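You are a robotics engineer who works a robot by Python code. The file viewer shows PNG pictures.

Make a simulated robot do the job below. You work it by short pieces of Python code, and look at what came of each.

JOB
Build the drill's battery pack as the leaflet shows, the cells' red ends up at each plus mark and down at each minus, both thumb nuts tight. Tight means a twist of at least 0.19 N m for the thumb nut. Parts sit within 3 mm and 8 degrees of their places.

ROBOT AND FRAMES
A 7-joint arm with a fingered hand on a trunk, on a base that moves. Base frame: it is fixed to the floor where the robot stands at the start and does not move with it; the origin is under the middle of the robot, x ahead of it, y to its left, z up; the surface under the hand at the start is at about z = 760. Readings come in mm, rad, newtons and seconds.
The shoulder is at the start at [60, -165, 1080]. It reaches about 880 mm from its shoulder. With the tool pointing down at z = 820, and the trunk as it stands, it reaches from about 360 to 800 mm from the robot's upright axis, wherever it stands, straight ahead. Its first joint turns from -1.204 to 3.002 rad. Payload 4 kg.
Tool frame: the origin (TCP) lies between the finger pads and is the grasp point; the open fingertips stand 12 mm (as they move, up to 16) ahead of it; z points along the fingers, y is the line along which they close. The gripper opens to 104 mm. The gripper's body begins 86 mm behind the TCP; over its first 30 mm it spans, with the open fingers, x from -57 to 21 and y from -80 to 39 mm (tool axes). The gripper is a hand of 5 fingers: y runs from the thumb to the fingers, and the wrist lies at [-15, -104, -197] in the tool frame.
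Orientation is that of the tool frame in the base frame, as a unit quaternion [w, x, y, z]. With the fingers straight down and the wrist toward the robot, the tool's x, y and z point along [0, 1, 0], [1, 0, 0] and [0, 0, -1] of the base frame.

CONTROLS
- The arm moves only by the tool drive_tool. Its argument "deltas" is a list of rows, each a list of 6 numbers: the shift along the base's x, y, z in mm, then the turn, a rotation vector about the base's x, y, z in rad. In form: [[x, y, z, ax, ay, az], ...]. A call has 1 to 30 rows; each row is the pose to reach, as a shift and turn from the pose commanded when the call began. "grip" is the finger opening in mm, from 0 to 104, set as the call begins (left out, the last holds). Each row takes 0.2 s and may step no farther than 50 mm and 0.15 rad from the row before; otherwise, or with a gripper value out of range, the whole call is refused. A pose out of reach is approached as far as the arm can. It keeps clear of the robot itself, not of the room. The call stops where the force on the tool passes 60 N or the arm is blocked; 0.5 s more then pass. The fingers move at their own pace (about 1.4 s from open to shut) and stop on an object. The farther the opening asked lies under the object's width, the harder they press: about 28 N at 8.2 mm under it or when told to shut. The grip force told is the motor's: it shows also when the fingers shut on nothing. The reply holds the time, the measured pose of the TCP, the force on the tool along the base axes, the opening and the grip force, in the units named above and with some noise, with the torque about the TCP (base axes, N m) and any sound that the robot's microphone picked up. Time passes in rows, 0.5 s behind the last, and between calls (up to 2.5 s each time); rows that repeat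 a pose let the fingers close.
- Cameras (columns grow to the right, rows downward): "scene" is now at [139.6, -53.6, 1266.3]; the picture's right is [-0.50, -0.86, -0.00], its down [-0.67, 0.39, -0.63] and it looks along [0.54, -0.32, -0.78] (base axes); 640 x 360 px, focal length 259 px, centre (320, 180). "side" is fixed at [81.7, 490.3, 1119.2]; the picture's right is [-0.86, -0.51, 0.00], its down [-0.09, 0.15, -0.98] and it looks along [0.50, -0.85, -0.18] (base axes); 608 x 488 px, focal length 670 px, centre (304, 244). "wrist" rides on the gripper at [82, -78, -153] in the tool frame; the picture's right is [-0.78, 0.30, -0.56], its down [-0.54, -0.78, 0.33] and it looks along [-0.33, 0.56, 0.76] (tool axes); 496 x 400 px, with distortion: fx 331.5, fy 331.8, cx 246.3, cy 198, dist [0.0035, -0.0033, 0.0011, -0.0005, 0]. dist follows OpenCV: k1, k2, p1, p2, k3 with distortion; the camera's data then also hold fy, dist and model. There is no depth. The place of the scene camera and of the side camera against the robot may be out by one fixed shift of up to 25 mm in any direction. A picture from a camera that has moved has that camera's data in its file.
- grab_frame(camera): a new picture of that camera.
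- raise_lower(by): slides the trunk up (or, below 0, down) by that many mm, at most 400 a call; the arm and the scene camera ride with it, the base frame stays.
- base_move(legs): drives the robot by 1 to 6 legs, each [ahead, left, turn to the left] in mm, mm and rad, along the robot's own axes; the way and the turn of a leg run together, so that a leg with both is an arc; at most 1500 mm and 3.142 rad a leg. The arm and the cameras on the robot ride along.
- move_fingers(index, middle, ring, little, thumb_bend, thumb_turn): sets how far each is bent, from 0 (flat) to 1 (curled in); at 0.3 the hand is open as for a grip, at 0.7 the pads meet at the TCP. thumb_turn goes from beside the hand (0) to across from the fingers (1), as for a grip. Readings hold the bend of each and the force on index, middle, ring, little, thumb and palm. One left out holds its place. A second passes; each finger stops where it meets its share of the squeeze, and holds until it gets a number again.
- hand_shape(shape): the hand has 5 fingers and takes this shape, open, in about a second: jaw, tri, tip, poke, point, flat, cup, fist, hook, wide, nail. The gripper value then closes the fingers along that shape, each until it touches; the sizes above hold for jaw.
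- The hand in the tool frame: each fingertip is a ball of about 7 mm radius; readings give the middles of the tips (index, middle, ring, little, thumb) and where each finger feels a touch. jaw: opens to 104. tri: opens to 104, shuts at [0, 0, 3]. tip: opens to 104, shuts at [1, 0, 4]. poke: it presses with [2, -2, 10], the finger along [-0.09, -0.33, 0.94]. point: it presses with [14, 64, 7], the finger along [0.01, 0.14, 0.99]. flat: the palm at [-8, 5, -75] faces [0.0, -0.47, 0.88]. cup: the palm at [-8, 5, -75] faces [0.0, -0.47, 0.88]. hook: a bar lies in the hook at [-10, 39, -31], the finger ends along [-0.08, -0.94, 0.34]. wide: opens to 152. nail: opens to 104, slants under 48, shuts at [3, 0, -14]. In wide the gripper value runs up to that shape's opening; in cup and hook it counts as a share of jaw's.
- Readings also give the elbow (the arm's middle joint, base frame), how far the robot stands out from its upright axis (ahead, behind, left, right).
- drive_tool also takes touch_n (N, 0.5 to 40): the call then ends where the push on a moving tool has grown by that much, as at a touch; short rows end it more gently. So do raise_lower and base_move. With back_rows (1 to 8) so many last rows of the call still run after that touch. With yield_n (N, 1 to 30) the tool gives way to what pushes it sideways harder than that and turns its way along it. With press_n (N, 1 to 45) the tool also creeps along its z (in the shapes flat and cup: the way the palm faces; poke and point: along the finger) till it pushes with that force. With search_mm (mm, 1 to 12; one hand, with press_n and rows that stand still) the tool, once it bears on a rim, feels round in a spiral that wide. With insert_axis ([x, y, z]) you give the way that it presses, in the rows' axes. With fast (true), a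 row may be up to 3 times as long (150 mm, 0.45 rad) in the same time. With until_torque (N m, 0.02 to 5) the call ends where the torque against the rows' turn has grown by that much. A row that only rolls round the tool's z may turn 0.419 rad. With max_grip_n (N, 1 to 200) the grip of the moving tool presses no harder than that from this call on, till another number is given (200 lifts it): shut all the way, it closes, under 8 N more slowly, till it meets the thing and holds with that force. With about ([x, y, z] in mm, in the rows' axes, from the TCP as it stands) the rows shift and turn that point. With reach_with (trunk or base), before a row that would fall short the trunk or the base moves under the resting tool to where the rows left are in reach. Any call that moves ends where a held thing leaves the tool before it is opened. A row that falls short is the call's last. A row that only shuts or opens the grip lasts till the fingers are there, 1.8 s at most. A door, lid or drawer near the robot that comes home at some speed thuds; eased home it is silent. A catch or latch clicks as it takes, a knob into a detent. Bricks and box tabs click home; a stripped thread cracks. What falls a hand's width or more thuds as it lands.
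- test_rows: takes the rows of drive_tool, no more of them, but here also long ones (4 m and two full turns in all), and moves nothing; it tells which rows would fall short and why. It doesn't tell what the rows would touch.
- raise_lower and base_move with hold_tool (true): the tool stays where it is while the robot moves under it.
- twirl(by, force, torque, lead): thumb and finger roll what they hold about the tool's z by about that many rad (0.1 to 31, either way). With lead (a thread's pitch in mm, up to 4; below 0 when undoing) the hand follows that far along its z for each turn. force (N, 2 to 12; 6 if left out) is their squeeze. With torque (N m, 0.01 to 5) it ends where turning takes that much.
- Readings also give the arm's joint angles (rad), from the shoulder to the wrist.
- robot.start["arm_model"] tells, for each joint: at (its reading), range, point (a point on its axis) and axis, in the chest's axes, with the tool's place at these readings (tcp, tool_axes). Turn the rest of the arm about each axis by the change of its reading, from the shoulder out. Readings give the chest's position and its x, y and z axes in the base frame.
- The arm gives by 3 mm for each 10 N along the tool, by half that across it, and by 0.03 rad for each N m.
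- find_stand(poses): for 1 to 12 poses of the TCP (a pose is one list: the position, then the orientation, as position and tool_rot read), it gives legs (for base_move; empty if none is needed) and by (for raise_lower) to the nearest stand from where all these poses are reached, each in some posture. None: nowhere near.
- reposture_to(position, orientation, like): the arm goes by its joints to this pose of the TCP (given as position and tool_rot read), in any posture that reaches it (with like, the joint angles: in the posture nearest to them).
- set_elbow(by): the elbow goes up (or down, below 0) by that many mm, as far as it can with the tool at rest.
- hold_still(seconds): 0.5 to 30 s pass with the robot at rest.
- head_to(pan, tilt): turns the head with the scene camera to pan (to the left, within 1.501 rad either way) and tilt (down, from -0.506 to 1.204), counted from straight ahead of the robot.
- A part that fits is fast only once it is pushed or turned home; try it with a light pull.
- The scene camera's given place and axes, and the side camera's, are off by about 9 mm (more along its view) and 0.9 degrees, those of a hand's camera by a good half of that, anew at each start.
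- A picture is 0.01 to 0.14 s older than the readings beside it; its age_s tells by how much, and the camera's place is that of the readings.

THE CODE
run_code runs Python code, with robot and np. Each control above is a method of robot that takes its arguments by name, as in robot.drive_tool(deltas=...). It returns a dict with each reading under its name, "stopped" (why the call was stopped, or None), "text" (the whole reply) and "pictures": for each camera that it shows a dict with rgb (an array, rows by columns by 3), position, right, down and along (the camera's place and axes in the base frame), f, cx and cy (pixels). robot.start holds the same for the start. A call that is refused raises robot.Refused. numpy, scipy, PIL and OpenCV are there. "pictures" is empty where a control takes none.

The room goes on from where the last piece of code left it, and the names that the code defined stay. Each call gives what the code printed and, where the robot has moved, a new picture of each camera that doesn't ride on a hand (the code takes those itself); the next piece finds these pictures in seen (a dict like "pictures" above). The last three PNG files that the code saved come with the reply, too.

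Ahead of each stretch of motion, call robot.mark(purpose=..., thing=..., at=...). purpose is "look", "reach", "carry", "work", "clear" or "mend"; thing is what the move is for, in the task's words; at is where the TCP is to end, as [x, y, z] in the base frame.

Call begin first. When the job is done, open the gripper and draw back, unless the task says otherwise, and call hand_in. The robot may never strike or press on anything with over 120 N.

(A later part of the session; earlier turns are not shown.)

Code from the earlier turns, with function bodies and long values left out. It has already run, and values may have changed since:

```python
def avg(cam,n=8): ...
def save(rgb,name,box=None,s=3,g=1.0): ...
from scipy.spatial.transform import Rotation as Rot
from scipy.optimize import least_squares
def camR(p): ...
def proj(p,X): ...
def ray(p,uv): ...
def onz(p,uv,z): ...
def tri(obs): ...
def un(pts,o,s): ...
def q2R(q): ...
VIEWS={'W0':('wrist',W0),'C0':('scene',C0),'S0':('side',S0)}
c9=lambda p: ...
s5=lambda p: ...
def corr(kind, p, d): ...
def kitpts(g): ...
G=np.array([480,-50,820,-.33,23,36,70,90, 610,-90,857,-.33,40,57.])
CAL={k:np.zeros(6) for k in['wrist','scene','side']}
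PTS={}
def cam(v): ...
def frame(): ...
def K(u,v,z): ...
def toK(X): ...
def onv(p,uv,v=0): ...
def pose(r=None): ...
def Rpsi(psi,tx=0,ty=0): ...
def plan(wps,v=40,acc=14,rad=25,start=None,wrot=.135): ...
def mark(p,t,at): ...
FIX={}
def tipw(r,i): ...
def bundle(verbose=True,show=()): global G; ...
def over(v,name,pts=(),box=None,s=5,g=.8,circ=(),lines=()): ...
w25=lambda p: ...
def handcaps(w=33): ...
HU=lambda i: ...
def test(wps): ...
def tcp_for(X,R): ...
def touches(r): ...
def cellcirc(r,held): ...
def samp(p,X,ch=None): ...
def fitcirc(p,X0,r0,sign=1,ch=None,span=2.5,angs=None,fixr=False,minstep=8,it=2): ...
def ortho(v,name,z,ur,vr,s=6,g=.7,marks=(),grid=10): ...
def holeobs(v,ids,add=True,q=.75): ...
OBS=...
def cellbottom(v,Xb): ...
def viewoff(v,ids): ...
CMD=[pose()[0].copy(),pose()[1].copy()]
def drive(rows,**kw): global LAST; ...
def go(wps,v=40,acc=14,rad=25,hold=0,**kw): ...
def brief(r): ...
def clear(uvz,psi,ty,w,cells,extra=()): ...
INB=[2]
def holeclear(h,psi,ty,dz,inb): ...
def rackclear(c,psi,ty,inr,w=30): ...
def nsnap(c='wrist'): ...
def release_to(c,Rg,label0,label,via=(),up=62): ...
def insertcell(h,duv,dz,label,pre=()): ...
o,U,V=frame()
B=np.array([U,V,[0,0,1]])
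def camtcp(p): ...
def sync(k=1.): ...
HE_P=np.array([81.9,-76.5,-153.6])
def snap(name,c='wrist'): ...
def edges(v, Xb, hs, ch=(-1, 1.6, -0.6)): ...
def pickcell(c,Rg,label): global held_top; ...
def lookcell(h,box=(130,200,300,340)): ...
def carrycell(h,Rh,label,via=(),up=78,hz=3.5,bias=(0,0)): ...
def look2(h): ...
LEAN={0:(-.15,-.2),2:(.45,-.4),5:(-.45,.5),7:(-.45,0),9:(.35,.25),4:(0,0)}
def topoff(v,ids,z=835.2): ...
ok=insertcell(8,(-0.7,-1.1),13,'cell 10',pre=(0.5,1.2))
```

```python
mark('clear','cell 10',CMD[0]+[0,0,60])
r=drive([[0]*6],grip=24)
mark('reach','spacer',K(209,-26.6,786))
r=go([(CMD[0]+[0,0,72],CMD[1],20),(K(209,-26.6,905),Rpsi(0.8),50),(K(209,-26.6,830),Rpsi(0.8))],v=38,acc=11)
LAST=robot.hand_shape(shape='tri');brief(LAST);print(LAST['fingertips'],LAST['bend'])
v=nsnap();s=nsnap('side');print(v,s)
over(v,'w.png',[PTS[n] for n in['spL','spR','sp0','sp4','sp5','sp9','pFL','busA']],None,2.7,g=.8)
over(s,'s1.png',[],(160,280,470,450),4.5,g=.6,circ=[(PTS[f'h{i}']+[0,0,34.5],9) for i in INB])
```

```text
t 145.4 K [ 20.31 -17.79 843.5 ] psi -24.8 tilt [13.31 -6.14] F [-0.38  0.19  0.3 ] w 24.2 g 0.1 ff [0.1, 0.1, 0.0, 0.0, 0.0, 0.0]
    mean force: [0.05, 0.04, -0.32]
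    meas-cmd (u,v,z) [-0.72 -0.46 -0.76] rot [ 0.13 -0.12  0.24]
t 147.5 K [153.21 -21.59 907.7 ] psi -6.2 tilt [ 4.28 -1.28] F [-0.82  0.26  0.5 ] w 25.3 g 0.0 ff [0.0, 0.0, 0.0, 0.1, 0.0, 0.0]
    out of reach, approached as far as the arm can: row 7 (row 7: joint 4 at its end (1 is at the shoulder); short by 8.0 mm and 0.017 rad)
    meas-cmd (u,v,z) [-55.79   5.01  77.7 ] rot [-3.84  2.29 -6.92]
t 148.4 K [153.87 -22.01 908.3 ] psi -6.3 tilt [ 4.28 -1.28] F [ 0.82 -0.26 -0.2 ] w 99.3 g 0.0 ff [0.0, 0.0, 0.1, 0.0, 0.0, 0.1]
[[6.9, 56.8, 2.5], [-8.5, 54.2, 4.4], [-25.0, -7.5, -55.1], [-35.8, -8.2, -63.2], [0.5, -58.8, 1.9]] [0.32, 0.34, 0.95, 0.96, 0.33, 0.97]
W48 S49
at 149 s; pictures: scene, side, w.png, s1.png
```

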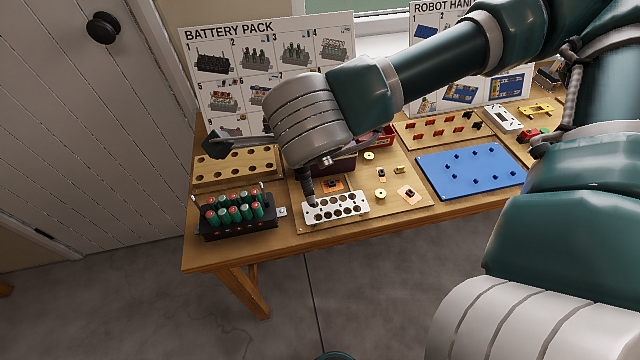

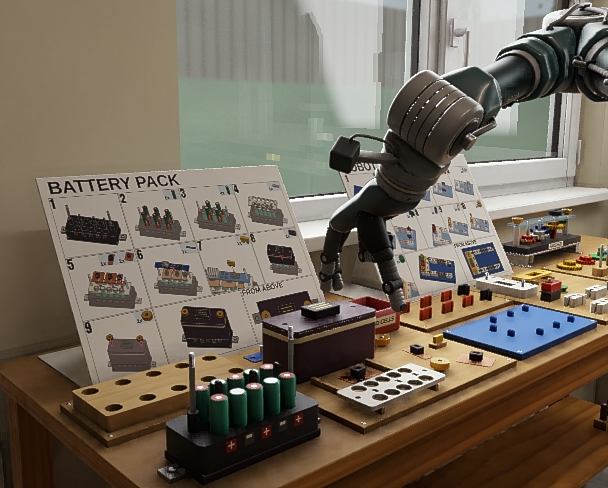

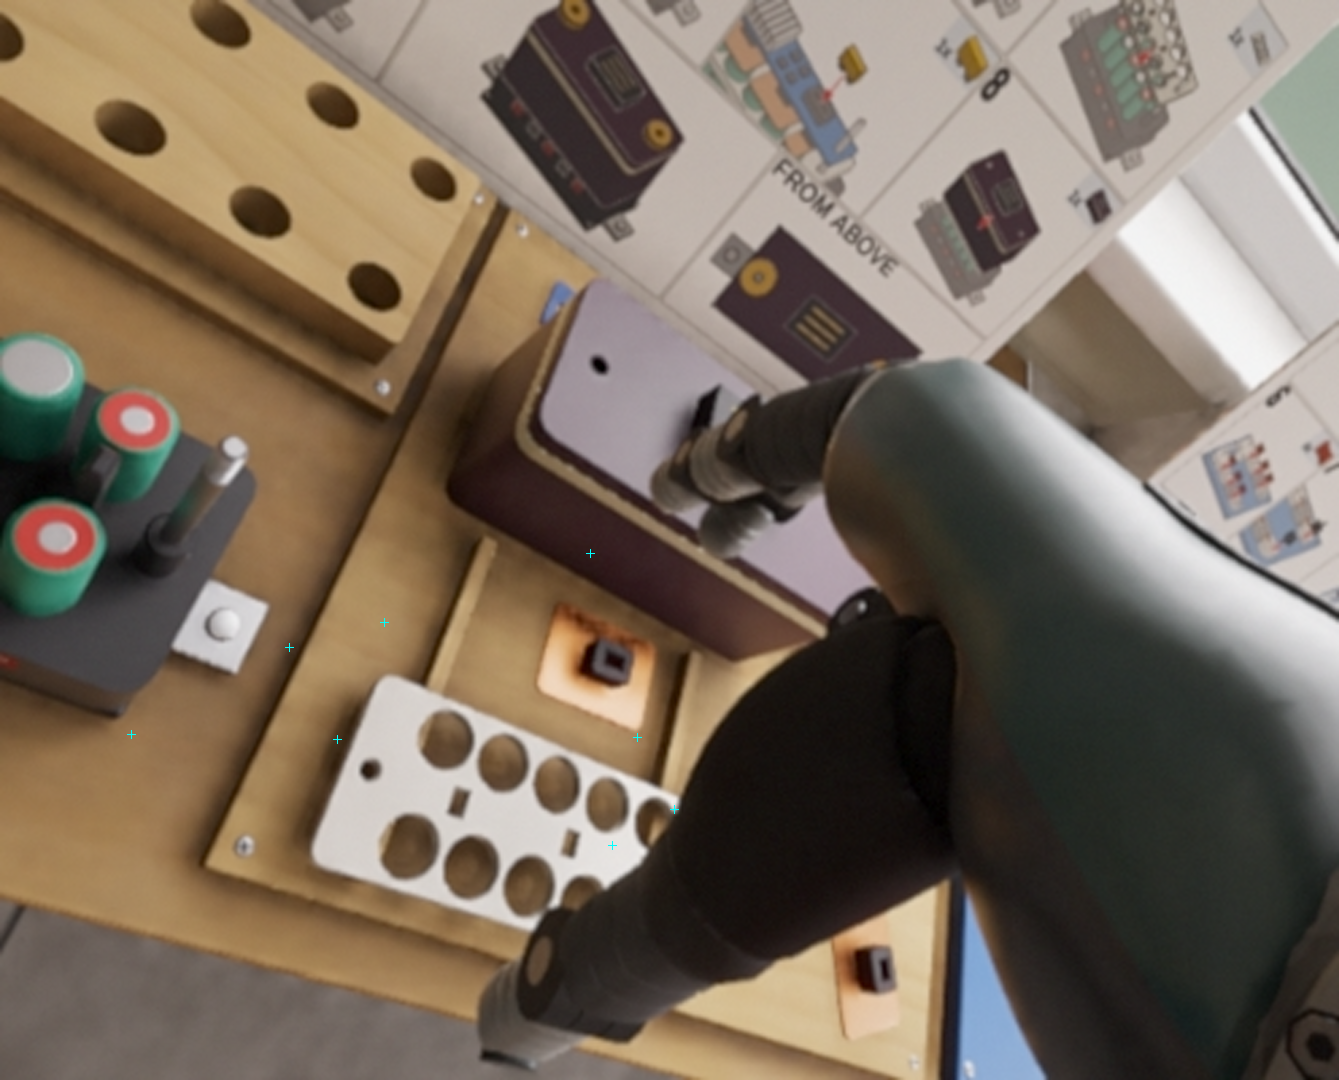

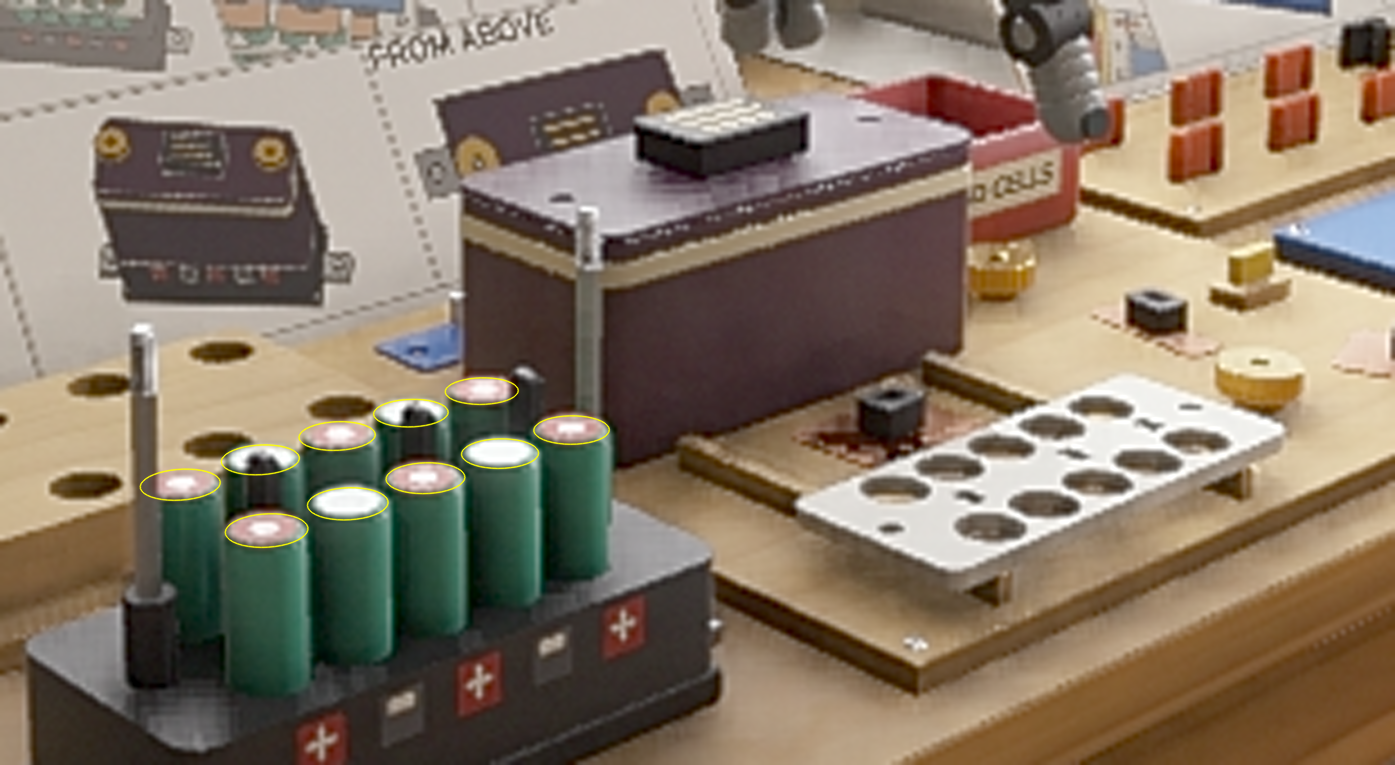

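```python
print(LAST['joint angles'],LAST['chest position'],LAST['elbow'],LAST['trunk travel left (down, up)'])
vv='W48'; p=dict(VIEWS[vv][1]); p['position']=.5*p['raw']+.5*(pose()[0]+pose()[1]@HE_P); VIEWS[vv]=('wrist',p)
CMD[:]=[.5*(pose()[0]+camtcp({**p,'position':p['raw']})[0]),pose()[1]]
def PQ(X,R): q=Rot.from_matrix(R).as_quat(); return [float(x) for x in list(X)+[q[3],q[0],q[1],q[2]]]
NEED=[(K(209,-27,786),Rpsi(0)),(K(190,-27,900),Rpsi(0)),(K(100,-10,915),Rpsi(0)),(K(0,0,826),Rpsi(0)),(K(219,42,783),Rpsi(-90)),(K(388,-27,783),Rpsi(22)),(K(346,45,783),Rpsi(-6,0,-25)),(K(215,185,785),Rpsi(0)),(K(320,-16,785),Rpsi(0)),(K(300,-10,880),Rpsi(0)),(K(64,0,900),Rpsi(0)),(K(60,0,975),Rpsi(0))]
t=robot.find_stand(poses=[PQ(*x) for x in NEED]);print(t['text'])
AM=robot.start['arm_model']
def fk(q,full=False):
    R=np.eye(3);t=np.zeros(3);pts=[]
    for i in range(7):
        a=np.array(AM['axis'][i]);a/=np.linalg.norm(a);c=np.array(AM['point'][i]);pts.append(R@c+t)
        Ri=Rot.from_rotvec(a*(q[i]-AM['at'][i])).as_matrix(); t=t+R@(c-Ri@c);R=R@Ri
    out=(R@np.array(AM['tcp'])+t,R@np.array(AM['tool_axes']).T)
    return out+(pts,) if full else out
q=np.array(LAST['joint angles']);X,Rr,pts=fk(q,True);ch=np.array(LAST['chest position'])
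print(X+ch,pose()[0],np.array(pts)+ch)
sh=pts[1]+ch;wl=Rr.T@(pts[5]-X);print('wrist',wl,np.linalg.norm(pts[5]-pts[1]))
for X,Rr in NEED:
    w=X+Rr@wl; print(toK(X),[round(float(np.linalg.norm(w-sh-np.array(d)))) for d in [(0,0,0),(0,0,150),(0,0,250),(-120,0,0),(-100,0,100)]])
```

```text
[2.175, 1.051, -2.196, 2.513, -2.072, 1.522, -1.293] [1.7, -3.6, 1101.5] [216.3, -451.5, 1191.9] [-594.0, 316.0]
legs: []
by: 100.0
[ 395.16 -198.56  911.92] [ 398.3 -200.   908.3] [[  58.9   -96.   1101.8 ]
 [  58.89 -166.   1102.  ]
 [ 100.6  -254.39 1131.14]
 [ 215.87 -452.75 1197.47]
 [ 256.54 -360.29 1171.04]
 [ 301.39 -156.26 1110.53]
 [ 329.92 -172.66 1066.43]]
wrist [ -15.05 -104.43 -197.22] 242.84800459887617
[209. -27. 786.] [254, 350, 432, 361, 389]
[190. -27. 900.] [225, 273, 340, 343, 340]
[100. -10. 915.] [265, 300, 357, 384, 375]
[  0.   0. 826.] [336, 399, 464, 448, 458]
[219.  42. 783.] [416, 482, 545, 532, 545]
[388. -27. 783.] [344, 421, 492, 414, 441]
[346.  45. 783.] [335, 418, 492, 439, 463]
[215. 185. 785.] [453, 513, 572, 564, 576]
[320. -16. 785.] [286, 375, 452, 377, 405]
[300. -10. 880.] [259, 311, 377, 361, 364]
[ 64.  -0. 900.] [290, 329, 386, 408, 402]
[ 60.   0. 975.] [301, 303, 343, 416, 392]
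at 149 s; pictures: scene, side
```

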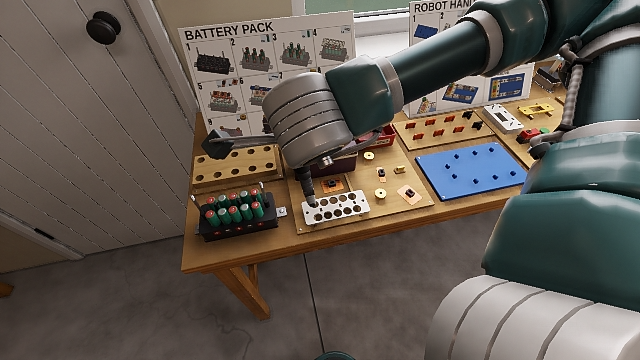

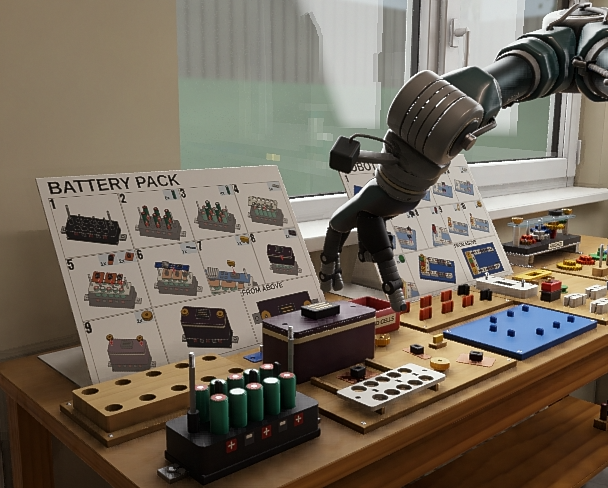

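```python
mark('reach','spacer',K(209,-26.6,786))
LAST=robot.raise_lower(by=170,hold_tool=True);brief(LAST);print(LAST['joint angles'],LAST['chest position'],LAST['elbow'])
p=robot.grab_frame(camera='wrist')['pictures']['wrist']
CMD[:]=[.5*(pose()[0]+camtcp(p)[0]),pose()[1]];print(toK(CMD[0]),toK(camtcp(p)[0]))
v=nsnap();print(v)
over(v,'w.png',[PTS[n] for n in['spL','spR','sp0','sp4','sp5','sp9','pFL','busA','covL','studR','rFR','busN','pFR']],None,2.7,g=.8)
over('W48','w1.png',[PTS[n] for n in['spL','spR','sp0','sp4','sp5','sp9','pFL','busA','covL','studR','rFR','busN','pFR']],None,2.7,g=.8)
print(test([(K(209,-26.6,830),Rpsi(0.8)),(K(209,-26.6,786),Rpsi(0.8)),(K(190,-26.6,905),Rpsi(0.8)),(K(0,0,905),Rpsi(0)),(K(0,0,826),Rpsi(0))]))
```

```text
t 151.5 K [153.26 -22.73 906.4 ] psi -6.3 tilt [ 4.28 -1.28] F [ 0.12 -0.38 -0.6 ] w 98.6 g 0.0 ff [0.0, 0.0, 0.0, 0.0, 0.0, 0.0]
[1.724, 0.894, -2.412, 2.356, -2.615, 1.391, -0.977] [3.3, -3.2, 1266.8] [283.5, -422.1, 1285.6]
[153.69 -23.13 906.41] [154.13 -23.53 906.42]
W50
would fall short: row 1, 2, 3 (row 1: joint 3, 5 at its end (1 is at the shoulder); short by 42.0 mm and 0.07 rad; another posture of the arm reaches the last pose; with reach_with the robot looks for a place from which the rows are in reach)
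at 152 s; pictures: scene, side, w.png, w1.png
```

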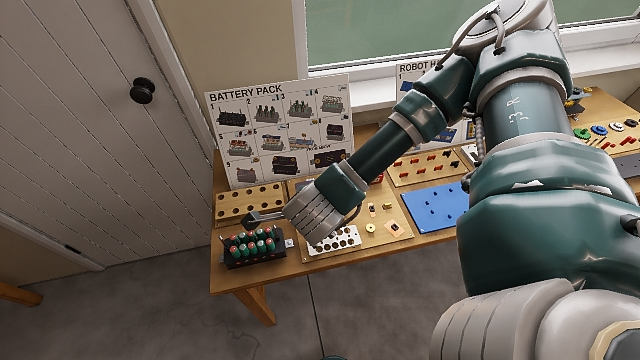

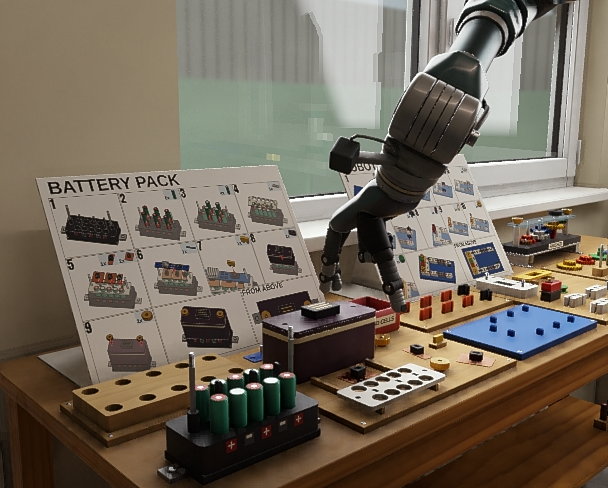

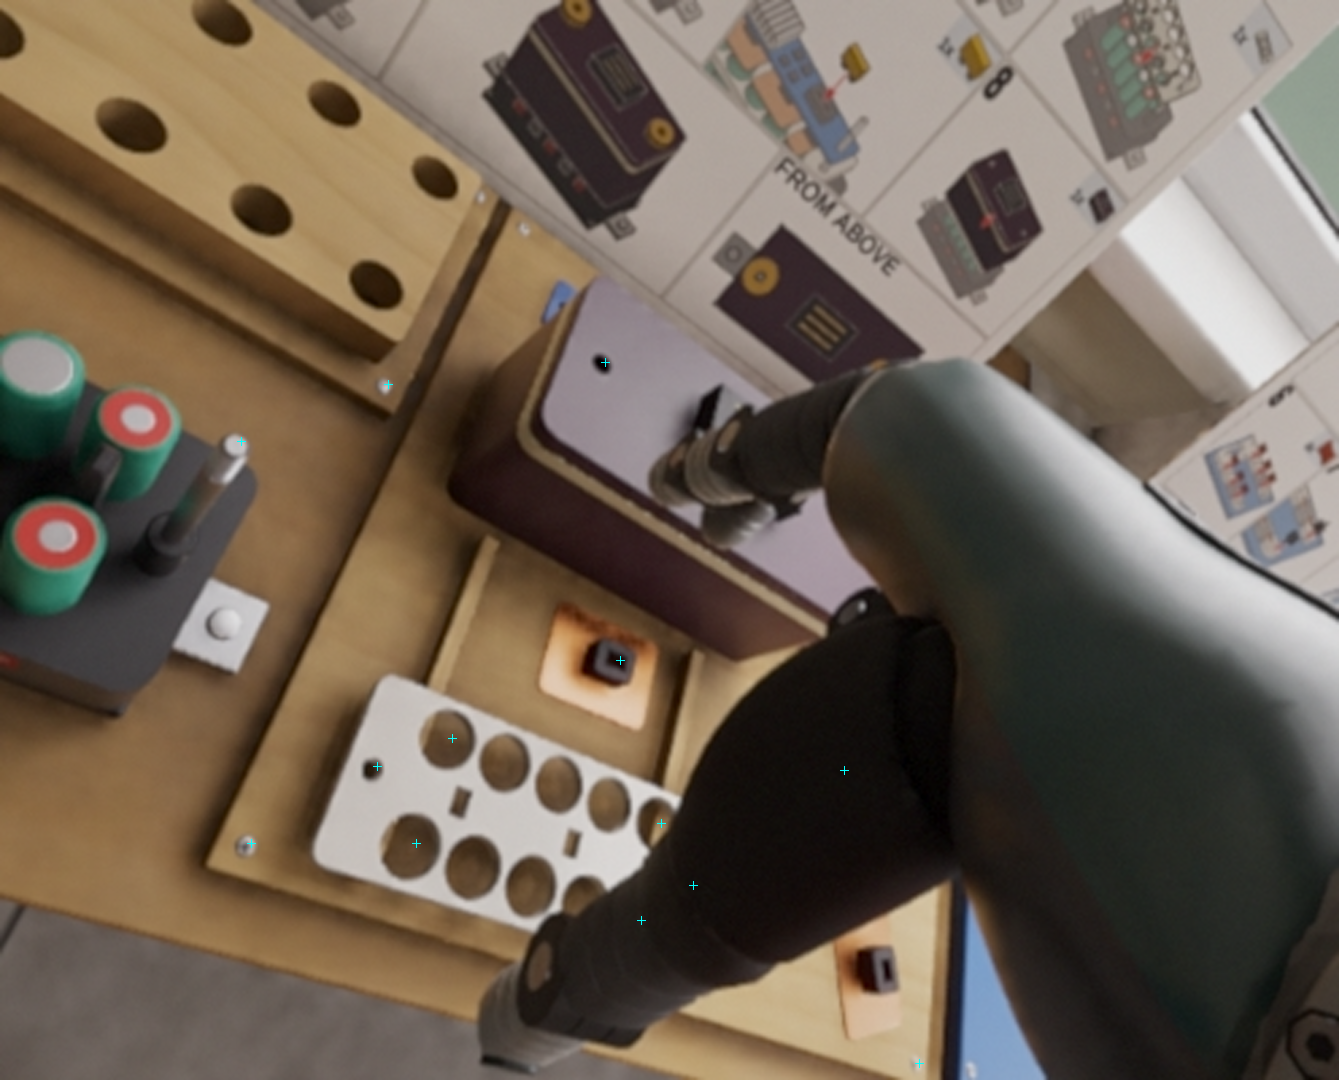

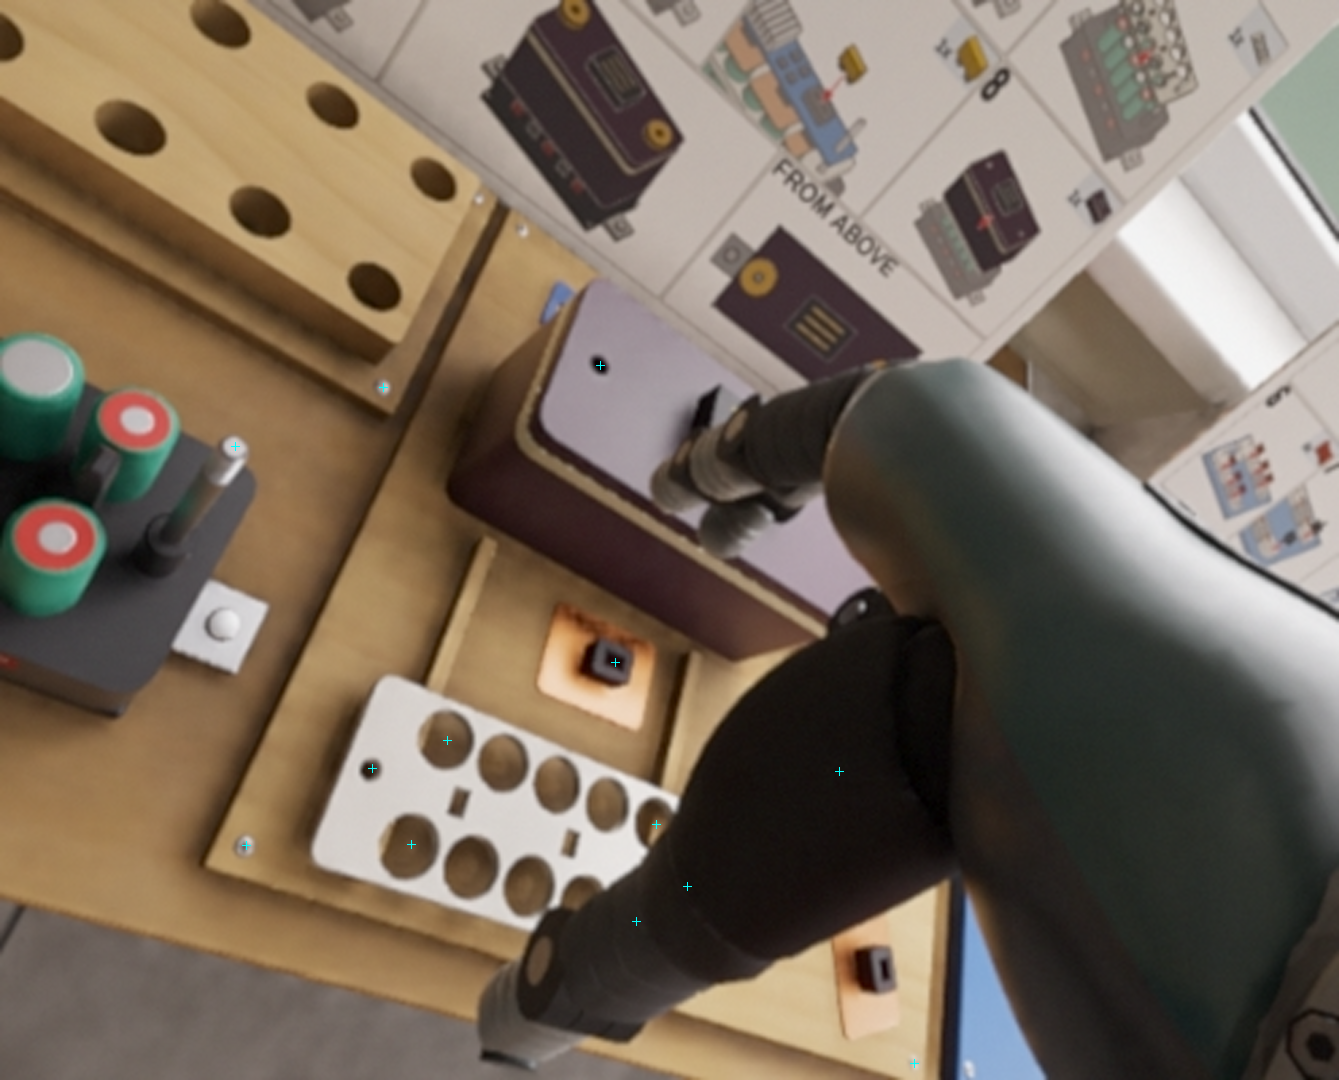

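```python
LO=np.array(AM['range'])[:,0];HI=np.array(AM['range'])[:,1]
def ik(X,Rr,q0,ch,j3=None):
    def f(q):
        x,r=fk(q); e=np.r_[(x+ch-X)/300,Rot.from_matrix(r@Rr.T).as_rotvec()]
        return np.r_[e,(q[2]-j3)] if j3 is not None else np.r_[e,1e-3*(q-q0)]
    s=least_squares(f,q0,method='lm'); return s.x,np.linalg.norm(s.fun[:6])
ch=np.array(LAST['chest position']);qn=np.array(LAST['joint angles'])
def margins(X,Rr,ch):
    out=[];q=qn.copy()
    for j3 in np.arange(-2.4,-0.3,.3):
        q,e=ik(X,Rr,q,ch,j3); m=np.minimum(q-LO,HI-q); out.append('%5.2f/%d'%(m.min(),m.argmin()+1) if e<1e-3 else '   --  ')
    return ' '.join(out)
print('j3',np.arange(-2.4,-0.3,.3))
for d in [(0,0,0),(0,0,-80),(-120,0,0),(-150,0,-100),(-150,0,-170)]:
    print('chest shift',d)
    for X,Rr in NEED: print('  ',toK(X),margins(X,Rr,ch+np.array(d)))
```

```text
j3 [-2.4 -2.1 -1.8 -1.5 -1.2 -0.9 -0.6 -0.3]
chest shift (0, 0, 0)
   [209. -27. 786.] -0.26/5 -0.26/5 -0.26/5 -0.26/5 -0.26/5 -0.26/5 -0.26/5 -0.26/5
   [190. -27. 900.]  0.01/5  0.02/5  0.02/5  0.01/5  0.01/5  0.00/5 -0.02/5 -0.06/5
   [100. -10. 915.]  0.17/3  0.21/5  0.16/5  0.12/5  0.06/5 -0.02/5 -0.15/5 -0.36/5
   [  0.   0. 826.]  0.17/3  0.19/5  0.08/5 -0.04/5 -0.18/5 -0.34/5 -0.53/5 -0.74/5
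   [219.  42. 783.]  0.17/3  0.47/3  0.34/6  0.22/6  0.11/6  0.02/6 -0.14/5 -0.51/5
   [388. -27. 783.] -0.82/5 -0.85/5 -0.86/5 -0.88/5 -0.89/5 -0.91/5 -0.94/5 -1.01/5
   [346.  45. 783.]  0.02/5 -0.02/5 -0.06/5 -0.09/5 -0.13/5 -0.17/5 -0.24/5 -0.33/5
   [215. 185. 785.]  0.17/3  0.23/5  0.24/5  0.23/5  0.20/5  0.16/5  0.10/5  0.01/5
   [320. -16. 785.] -0.39/5 -0.37/5 -0.35/5 -0.33/5 -0.31/5 -0.29/5 -0.25/5 -0.18/5
   [300. -10. 880.] -0.02/5 -0.03/5 -0.03/5 -0.03/5 -0.04/5 -0.04/5 -0.05/5 -0.07/5
   [ 64.  -0. 900.]  0.17/3  0.24/5  0.17/5  0.10/5  0.01/5 -0.10/5 -0.27/5 -0.51/5
   [ 60.   0. 975.]  0.17/3  0.21/4  0.21/4  0.21/4  0.21/4  0.08/5 -0.14/5 -0.50/5
chest shift (0, 0, -80)
   [209. -27. 786.] -0.10/5 -0.09/5 -0.09/5 -0.09/5 -0.08/5 -0.08/5 -0.09/5 -0.10/5
   [190. -27. 900.] -0.01/4 -0.01/4 -0.01/4 -0.01/4 -0.01/4 -0.01/4 -0.01/4 -0.01/4
   [100. -10. 915.]  0.10/4  0.10/4  0.10/4  0.10/4  0.10/4  0.10/4  0.05/5 -0.26/5
   [  0.   0. 826.]  0.17/3  0.37/5  0.26/5  0.13/5 -0.02/5 -0.21/5 -0.46/5 -0.76/5
   [219.  42. 783.]  0.17/3  0.37/6  0.22/6  0.08/6 -0.04/6 -0.15/6 -0.24/6 -0.47/5
   [388. -27. 783.]  0.17/3  0.37/5  0.04/5 -0.32/5 -0.69/5 -1.03/5 -1.33/5    --  
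   [346.  45. 783.]  0.11/5  0.08/5  0.06/5  0.04/5  0.01/5 -0.01/5 -0.06/5 -0.14/5
   [215. 185. 785.]  0.17/3  0.39/5  0.38/5  0.36/5  0.33/5  0.28/5  0.21/5  0.11/5
   [320. -16. 785.] -0.08/5 -0.09/5 -0.10/5 -0.11/5 -0.12/5 -0.13/5 -0.15/5 -0.23/5
   [300. -10. 880.]  0.12/4  0.12/4  0.12/4  0.12/4  0.12/4  0.12/4  0.12/4    --  
   [ 64.  -0. 900.]  0.17/3  0.20/4  0.20/4  0.20/4  0.20/4  0.11/5 -0.11/5 -0.48/5
   [ 60.   0. 975.]  0.16/4  0.16/4  0.16/4  0.16/4  0.15/6 -0.00/6 -0.15/6 -0.46/5
chest shift (-120, 0, 0)
   [209. -27. 786.]  0.01/5  0.02/5  0.01/5  0.00/5 -0.02/5 -0.04/5 -0.09/5 -0.16/5
   [190. -27. 900.]  0.17/3  0.27/5  0.25/5  0.23/5  0.20/5  0.15/5  0.08/5 -0.04/5
   [100. -10. 915.]  0.17/3  0.41/5  0.34/5  0.27/5  0.19/5  0.08/5 -0.08/5 -0.31/5
   [  0.   0. 826.]  0.17/3  0.38/5  0.26/5  0.13/5 -0.02/5 -0.19/5 -0.39/5 -0.61/5
   [219.  42. 783.]  0.17/3  0.47/3  0.44/6  0.32/6  0.23/6  0.07/5 -0.23/5 -0.56/5
   [388. -27. 783.] -0.39/5 -0.02/5  0.22/5  0.38/5  0.49/5  0.39/7  0.23/7  0.03/7
   [346.  45. 783.]  0.17/3  0.22/5  0.14/5  0.07/5 -0.01/5 -0.11/5 -0.22/5 -0.37/5
   [215. 185. 785.]  0.17/3  0.47/3  0.70/5  0.57/5  0.44/5  0.30/5  0.15/5 -0.02/5
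   [320. -16. 785.] -0.09/5 -0.03/5  0.01/5  0.03/5  0.06/5  0.08/5  0.09/5  0.09/5
   [300. -10. 880.]  0.17/3  0.24/5  0.25/5  0.26/5  0.26/5  0.26/5  0.25/5  0.22/5
   [ 64.  -0. 900.]  0.17/3  0.43/5  0.35/5  0.25/5  0.14/5  0.01/5 -0.18/5 -0.42/5
   [ 60.   0. 975.]  0.17/3  0.47/3  0.51/5  0.41/5  0.29/5  0.13/5 -0.08/5 -0.38/5
chest shift (-150, 0, -100)
   [209. -27. 786.]  0.17/3  0.29/5  0.27/5  0.25/5  0.22/5  0.17/5  0.10/5 -0.02/5
   [190. -27. 900.]  0.17/3  0.47/3  0.47/4  0.47/4  0.45/5  0.38/5  0.28/5  0.09/5
   [100. -10. 915.]  0.17/3  0.47/3  0.60/5  0.51/5  0.41/5  0.27/5  0.07/5 -0.22/5
   [  0.   0. 826.]  0.17/3  0.47/3  0.47/5  0.33/5  0.17/5 -0.03/5 -0.27/5 -0.55/5
   [219.  42. 783.]  0.17/3  0.43/6  0.29/6  0.17/6  0.07/6 -0.01/6 -0.19/5 -0.56/5
   [388. -27. 783.]  0.17/3  0.36/7  0.33/7  0.31/7  0.28/7  0.25/7  0.21/7  0.13/7
   [346.  45. 783.]  0.17/3  0.38/5  0.30/5  0.23/5  0.15/5  0.05/5 -0.08/5 -0.26/5
   [215. 185. 785.]  0.17/3  0.47/3  0.77/3  0.68/7  0.53/5  0.38/5  0.20/5  0.01/5
   [320. -16. 785.]  0.17/3  0.31/5  0.32/5  0.33/5  0.33/5  0.33/5  0.31/5  0.27/5
   [300. -10. 880.]  0.17/3  0.47/3  0.53/4  0.53/4  0.53/5  0.51/5  0.48/5  0.41/5
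   [ 64.  -0. 900.]  0.17/3  0.47/3  0.59/5  0.48/5  0.35/5  0.19/5 -0.04/5 -0.34/5
   [ 60.   0. 975.]  0.17/3  0.47/3  0.65/6  0.50/6  0.36/6  0.22/6  0.06/5 -0.31/5
chest shift (-150, 0, -170)
   [209. -27. 786.]  0.17/3  0.45/5  0.43/5  0.40/5  0.36/5  0.32/5  0.24/5  0.09/5
   [190. -27. 900.]  0.17/3  0.44/4  0.44/4  0.44/4  0.44/4  0.40/6  0.27/6  0.11/6
   [100. -10. 915.]  0.17/3  0.47/3  0.60/4  0.51/6  0.37/6  0.23/6  0.10/6 -0.17/5
   [  0.   0. 826.]  0.17/3  0.47/3  0.61/5  0.46/5  0.29/5  0.08/5 -0.19/5 -0.52/5
   [219.  42. 783.]  0.17/3  0.34/6  0.19/6  0.06/6 -0.06/6 -0.15/6 -0.20/6 -0.57/5
   [388. -27. 783.]  0.17/3  0.19/7  0.19/7  0.19/7  0.20/7  0.20/7  0.20/7  0.22/7
   [346.  45. 783.]  0.17/3  0.47/3  0.40/5  0.33/5  0.25/5  0.16/5  0.02/5 -0.17/5
   [215. 185. 785.]  0.17/3  0.47/3  0.75/7  0.67/7  0.58/5  0.42/5  0.24/5  0.04/5
   [320. -16. 785.]  0.17/3  0.47/3  0.50/5  0.50/5  0.49/5  0.48/5  0.46/5  0.42/5
   [300. -10. 880.]  0.17/3  0.47/3  0.50/4  0.50/4  0.50/4  0.50/4  0.50/4  0.50/4
   [ 64.  -0. 900.]  0.17/3  0.47/3  0.66/6  0.51/6  0.37/6  0.23/6  0.06/5 -0.30/5
   [ 60.   0. 975.]  0.17/3  0.47/3  0.61/6  0.44/6  0.28/6  0.13/6 -0.01/6 -0.26/5
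at 152 s; pictures: none, as the robot has not moved
```

```python
def minmargin(ch,j3s=(-2.25,-1.95)):
    res=[]
    for X,Rr in NEED:
        mm=[]
        for j3 in j3s:
            q,e=ik(X,Rr,qn,ch,j3); m=np.minimum(q-LO,HI-q); m[2]=9; mm.append(m.min() if e<1e-3 else -9)
        res.append(min(mm))
    return np.array(res)
for d in [(-150,0,0),(-200,0,0),(-250,0,0),(-200,-80,0),(-200,80,0),(-200,150,0),(-150,150,0),(-150,0,-130),(-170,0,-100)]:
    m=minmargin(ch+np.array(d));print(d,round(m.min(),2),m)
```

```text
(-150, 0, 0) -0.01 [ 0.08  0.31  0.42  0.37  0.52 -0.01  0.24  0.52  0.02  0.3   0.44  0.59]
(-200, 0, 0) -9.0 [ 0.2   0.41  0.51  0.48 -9.    0.45  0.34 -9.    0.17  0.42  0.52  0.66]
(-250, 0, 0) -9.0 [ 0.33  0.51  0.61  0.53 -9.   -0.08  0.48 -9.    0.36  0.54  0.63  0.75]
(-200, -80, 0) -9.0 [ 0.2   0.4   0.53  0.44 -9.    0.04  0.33 -9.    0.15  0.35  0.55  0.68]
(-200, 80, 0) -9.0 [ 0.23  0.46  0.52  0.46 -9.   -0.94  0.4  -9.    0.3   0.57  0.53  0.66]
(-200, 150, 0) -9.0 [ 0.31  0.56  0.57  0.47 -9.   -0.47  0.56 -9.    0.72  0.66  0.56  0.69]
(-150, 150, 0) -9.0 [ 0.12  0.45  0.47  0.34  0.62 -0.43  0.35 -9.    0.3   0.68  0.45  0.6 ]
(-150, 0, -130) 0.27 [0.35 0.45 0.6  0.6  0.32 0.27 0.38 0.8  0.39 0.51 0.7  0.7 ]
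(-170, 0, -100) 0.31 [0.32 0.54 0.66 0.57 0.38 0.31 0.37 0.68 0.35 0.58 0.66 0.77]
at 152 s; pictures: none, as the robot has not moved
```

```python
mark('mend','stand for reaching the spacer and the other parts',CMD[0])
LAST=robot.base_move(legs=[[-155,0,0]],hold_tool=True);brief(LAST);print(LAST['joint angles'],LAST['chest position'],LAST['robot x, y, heading'])
if not LAST['stopped']:
    LAST=robot.raise_lower(by=-120,hold_tool=True);brief(LAST);print(LAST['joint angles'],LAST['chest position'],LAST['elbow'])
p=robot.grab_frame(camera='wrist')['pictures']['wrist']
CMD[:]=[.5*(pose()[0]+camtcp(p)[0]),pose()[1]];print(toK(CMD[0]),toK(camtcp(p)[0]))
v=nsnap();print(v)
over(v,'w.png',[PTS[n] for n in['spL','spR','sp0','sp4','sp5','sp9','pFL','busA','covL','studR','rFR','busN','pFR']],None,2.7,g=.8)
print(test([(K(209,-26.6,830),Rpsi(0.8)),(K(209,-26.6,786),Rpsi(0.8)),(K(190,-26.6,905),Rpsi(0.8)),(K(0,0,905),Rpsi(0)),(K(0,0,826),Rpsi(0))]))
```

```text
t 155.3 K [153.71 -22.16 908.3 ] psi -6.2 tilt [ 4.28 -1.28] F [ 0.03 -0.1  -0.9 ] w 98.6 g 0.0 ff [0.0, 0.0, 0.0, 0.0, 0.1, 0.1]
[1.712, 0.726, -2.281, 1.85, -2.365, 1.117, -1.258] [-151.7, -3.6, 1272.6] [-156.3, -2.3, 0.002]
t 157.8 K [153.95 -23.56 910.1 ] psi -6.2 tilt [ 4.28 -1.28] F [-0.19 -0.06  0.1 ] w 98.6 g 0.1 ff [0.0, 0.0, 0.0, 0.0, 0.0, 0.0]
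[1.972, 0.805, -2.218, 1.967, -2.121, 1.234, -1.445] [-152.4, -3.0, 1153.0] [136.6, -399.1, 1238.6]
[153.81 -23.58 909.61] [153.67 -23.59 909.12]
W51
every row is in reach
at 158 s; pictures: scene, side, w.png
```

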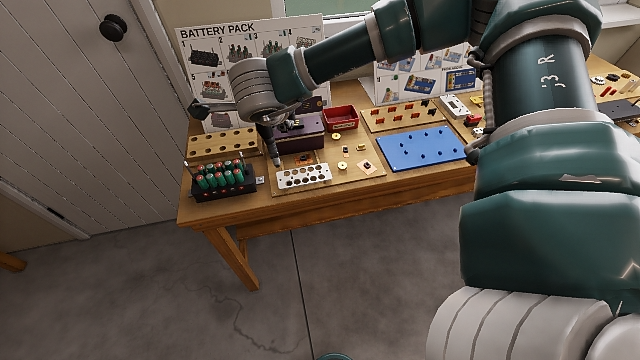

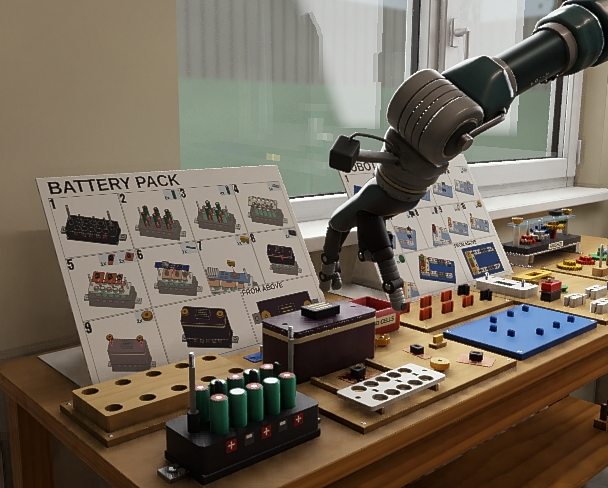

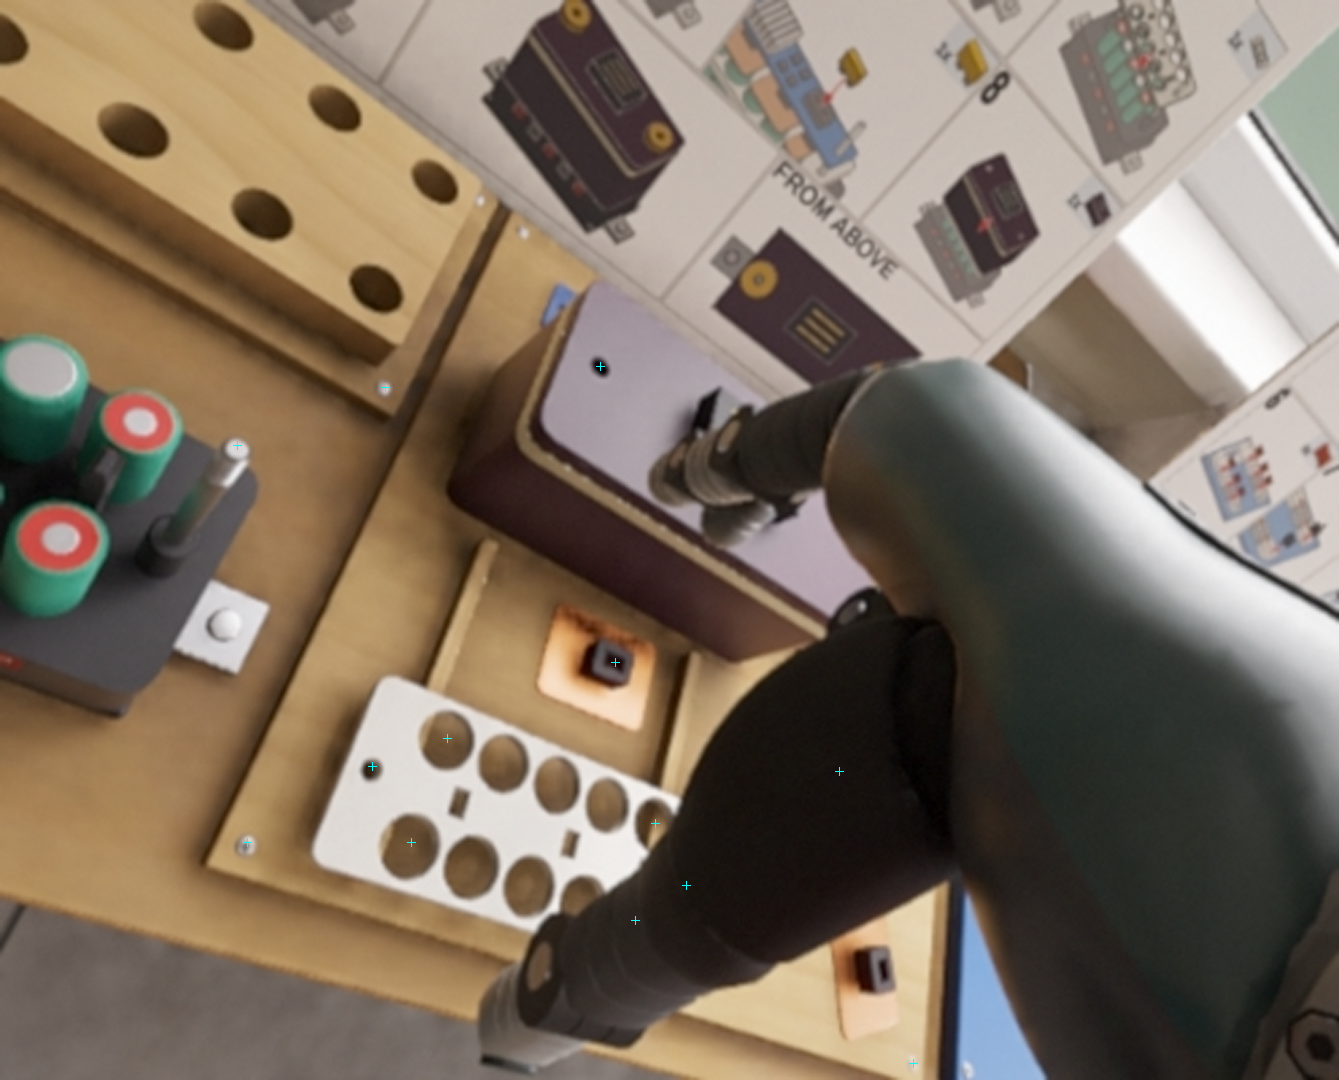

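```python
import inspect
def bundle(verbose=True,show=()):
    global G
    kp=kitpts(G); free=sorted({o[1] for o in OBS if o[1] not in kp and o[1] not in FIX})
    for n in free:
        if n not in PTS: PTS[n]=tri([(cam(v),uv) for v,m,uv,s in OBS if m==n])[0]
    vn=sorted({o[0] for o in OBS if VIEWS[o[0]][0]=='wrist'}); nf=32+3*len(free)
    x0=np.r_[CAL['wrist'],CAL['scene'],CAL['side'],G,np.ravel([PTS[n] for n in free]),np.zeros(6*len(vn))]
    byv={}
    for i,o in enumerate(OBS): byv.setdefault(o[0],[]).append(i)
    UV=np.array([o[2] for o in OBS]);SG=np.array([o[3] for o in OBS])[:,None]
    def res(x):
        cal={'wrist':x[:6],'scene':x[6:12],'side':x[12:18]}
        pts=kitpts(x[18:32]); pts.update({n:x[32+3*i:35+3*i] for i,n in enumerate(free)}); pts.update(FIX)
        r=np.zeros((len(OBS),2))
        for v,ii in byv.items():
            c,p=VIEWS[v]; d=cal[c]+(x[nf+6*vn.index(v):nf+6*vn.index(v)+6] if v in vn else 0)
            r[ii]=proj(corr(c,p,d),np.array([pts[OBS[i][1]] for i in ii]))
        r=(r-UV)/SG
        pr=np.r_[x[:3]/5,x[3:6]/.008,x[6:9]/14,x[9:12]/.011,x[12:15]/14,x[15:18]/.011,x[nf:]/np.tile([.8,.8,.8,.002,.002,.002],len(vn)),(x[22]-22)/.02,(x[23]-34)/.03,(x[30]-42)/.05]
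        return np.r_[np.ravel(r),pr]
    s=least_squares(res,x0,loss='soft_l1',f_scale=2,x_scale='jac',max_nfev=15);x=s.x
    CAL.update(wrist=x[:6],scene=x[6:12],side=x[12:18]);G=x[18:32]
    PTS.update(kitpts(G));PTS.update({n:x[32+3*i:35+3*i] for i,n in enumerate(free)})
    for i,v in enumerate(vn): VOFF[v]=x[nf+6*i:nf+6*i+6]
    r=res(x)
    if verbose:
        print('rms',np.sqrt(np.mean(r**2)));print({k:np.r_[v[:3],np.degrees(v[3:])] for k,v in CAL.items()});print(G,np.degrees(G[[3,11]]))
        for n in show: print(n,toK(PTS[n]))
        for i,o in enumerate(OBS):
            if np.linalg.norm(r[2*i:2*i+2])>2.5: print('out',o,r[2*i:2*i+2])
VOFF={}
def cam(v): k,p=VIEWS[v]; return corr(k,p,CAL[k]+VOFF.get(v,0))
def addtops(v,ids,sg=.3):
    p=cam(v);n=0
    for i in ids:
        X=PTS.get(f't{i}x',np.r_[PTS[f'h{i}'][:2],835.2])
        f=fitcirc(p,X,7.3,sign=-1,ch=(1,-1,0),minstep=6,span=3)
        if f is not None and f[2]>.85 and abs(f[1]-7.3)<.25: OBS.append((v,f't{i}x',proj(p,f[0])[0],sg)); PTS.setdefault(f't{i}x',X); n+=1
    return n
def addholes(v,ids):
    p=cam(v);n=0
    for i in ids:
        f=fitcirc(p,PTS[f'h{i}'],9.3,span=3)
        if f is not None and f[2]>.85 and abs(f[1]-9.25)<.25: OBS.append((v,f'h{i}',proj(p,f[0])[0],.3)); n+=1
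    return n
seated={'W6':[2],'W8':[2],'W10':[2],'W16':[0,2],'W20':[0,2,5],'W24':[0,2,5,7],'W28':[0,2,5,7,9],'W32':[0,2,4,5,7,9],'W36':[0,2,4,5,7,9],'W40':[0,2,4,5,7,9],'W44':[0,2,4,5,7,9],'W48':[4,9],'W51':[4,9]}
for v,ids in seated.items(): print(v,addtops(v,ids),addholes(v,[i for i in range(10) if i not in ids]) if int(v[1:])<40 else 0,end='; ')
w27=lambda p:un(p,(0,0),2.7); w7=lambda p:un(p,(130,200),7)
OBS+=[('W51',n,w27(uv),.5) for n,uv in dict(pFL=(246,845),rFR=(384,388),covL=(600,367),studR=(237,449),scrR=(224,624),busA=(612,662),pFR=(914,1063)).items()]
OBS+=[('W24','studR',w7((690,55)),.5),('W36','studL',w7((310,150)),.7),('W4','studL',un((224,520),(100,170),4),.6),('W28','pFL',w7((560,298)),.7),('W44','pFL',w7((755,855)),.7),('W16','studL',w7((530,515)),1.2)]
addholes('W4',[0,1,5,6,7])
for n,r_ in [('spL',3.2),('sp0',9.5),('sp5',9.5)]:
    f=fitcirc(cam('W51'),PTS[n],r_,span=2);print(n,toK(f[0]),f[1:]); OBS.append(('W51',n,proj(cam('W51'),f[0])[0],.4))
bundle(show=['spL','spR','sp0','sp4','sp5','sp9','busA','covL','covR','studL','studR']+[f't{i}x' for i in LEAN])
o,U,V=frame();B=np.array([U,V,[0,0,1]])
ortho('W51','w1.png',PTS['spL'][2],(130,270),(-65,10),s=10,g=1)
```

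```text
W6 0 3; W8 0 3; W10 0 3; W16 2 2; W20 3 2; W24 2 2; W28 2 1; W32 5 0; W36 3 0; W40 1 0; W44 4 0; W48 2 0; W51 2 0; spL [145.08 -28.43 784.29] (np.float64(3.1177004438249107), 1.0)
sp0 [164.55 -11.24 784.93] (np.float64(9.56421556182969), 0.9444444444444444)
sp5 [165.24 -45.32 784.65] (np.float64(9.58475672468895), 0.9027777777777778)
rms 0.4061297878828565
{'wrist': array([ 7.54,  1.13, -1.29,  0.4 ,  0.14,  0.28]), 'scene': array([17.44, 11.88,  8.97, -0.82,  0.07,  0.65]), 'side': array([ 8.12, 11.07,  6.67, -0.3 ,  0.43, -0.18])}
[ 466.21  -60.77  800.51   -0.31   22.     34.     63.94   80.93  614.93 -103.91  834.73   -0.3    41.99   59.73] [-17.58 -17.42]
spL [145.17 -27.51 784.17]
spR [273.49 -25.47 783.98]
sp0 [164.86 -10.36 784.49]
sp4 [253.15  -9.36 784.54]
sp5 [165.28 -44.43 784.62]
sp9 [254.17 -43.01 783.96]
busA [218.44  41.78 782.53]
covL [149.44 110.06 840.77]
covR [277.6  108.81 840.88]
studL [-63.94  -0.   881.44]
studR [ 63.94   0.   881.44]
t0x [-44.31  16.74 835.41]
t2x [  0.34  16.59 835.33]
t5x [-44.63 -16.51 835.55]
t7x [ -0.75 -17.04 835.42]
t9x [ 44.18 -16.75 835.13]
t4x [ 44.42  16.67 835.11]
at 158 s; pictures: w1.png
```

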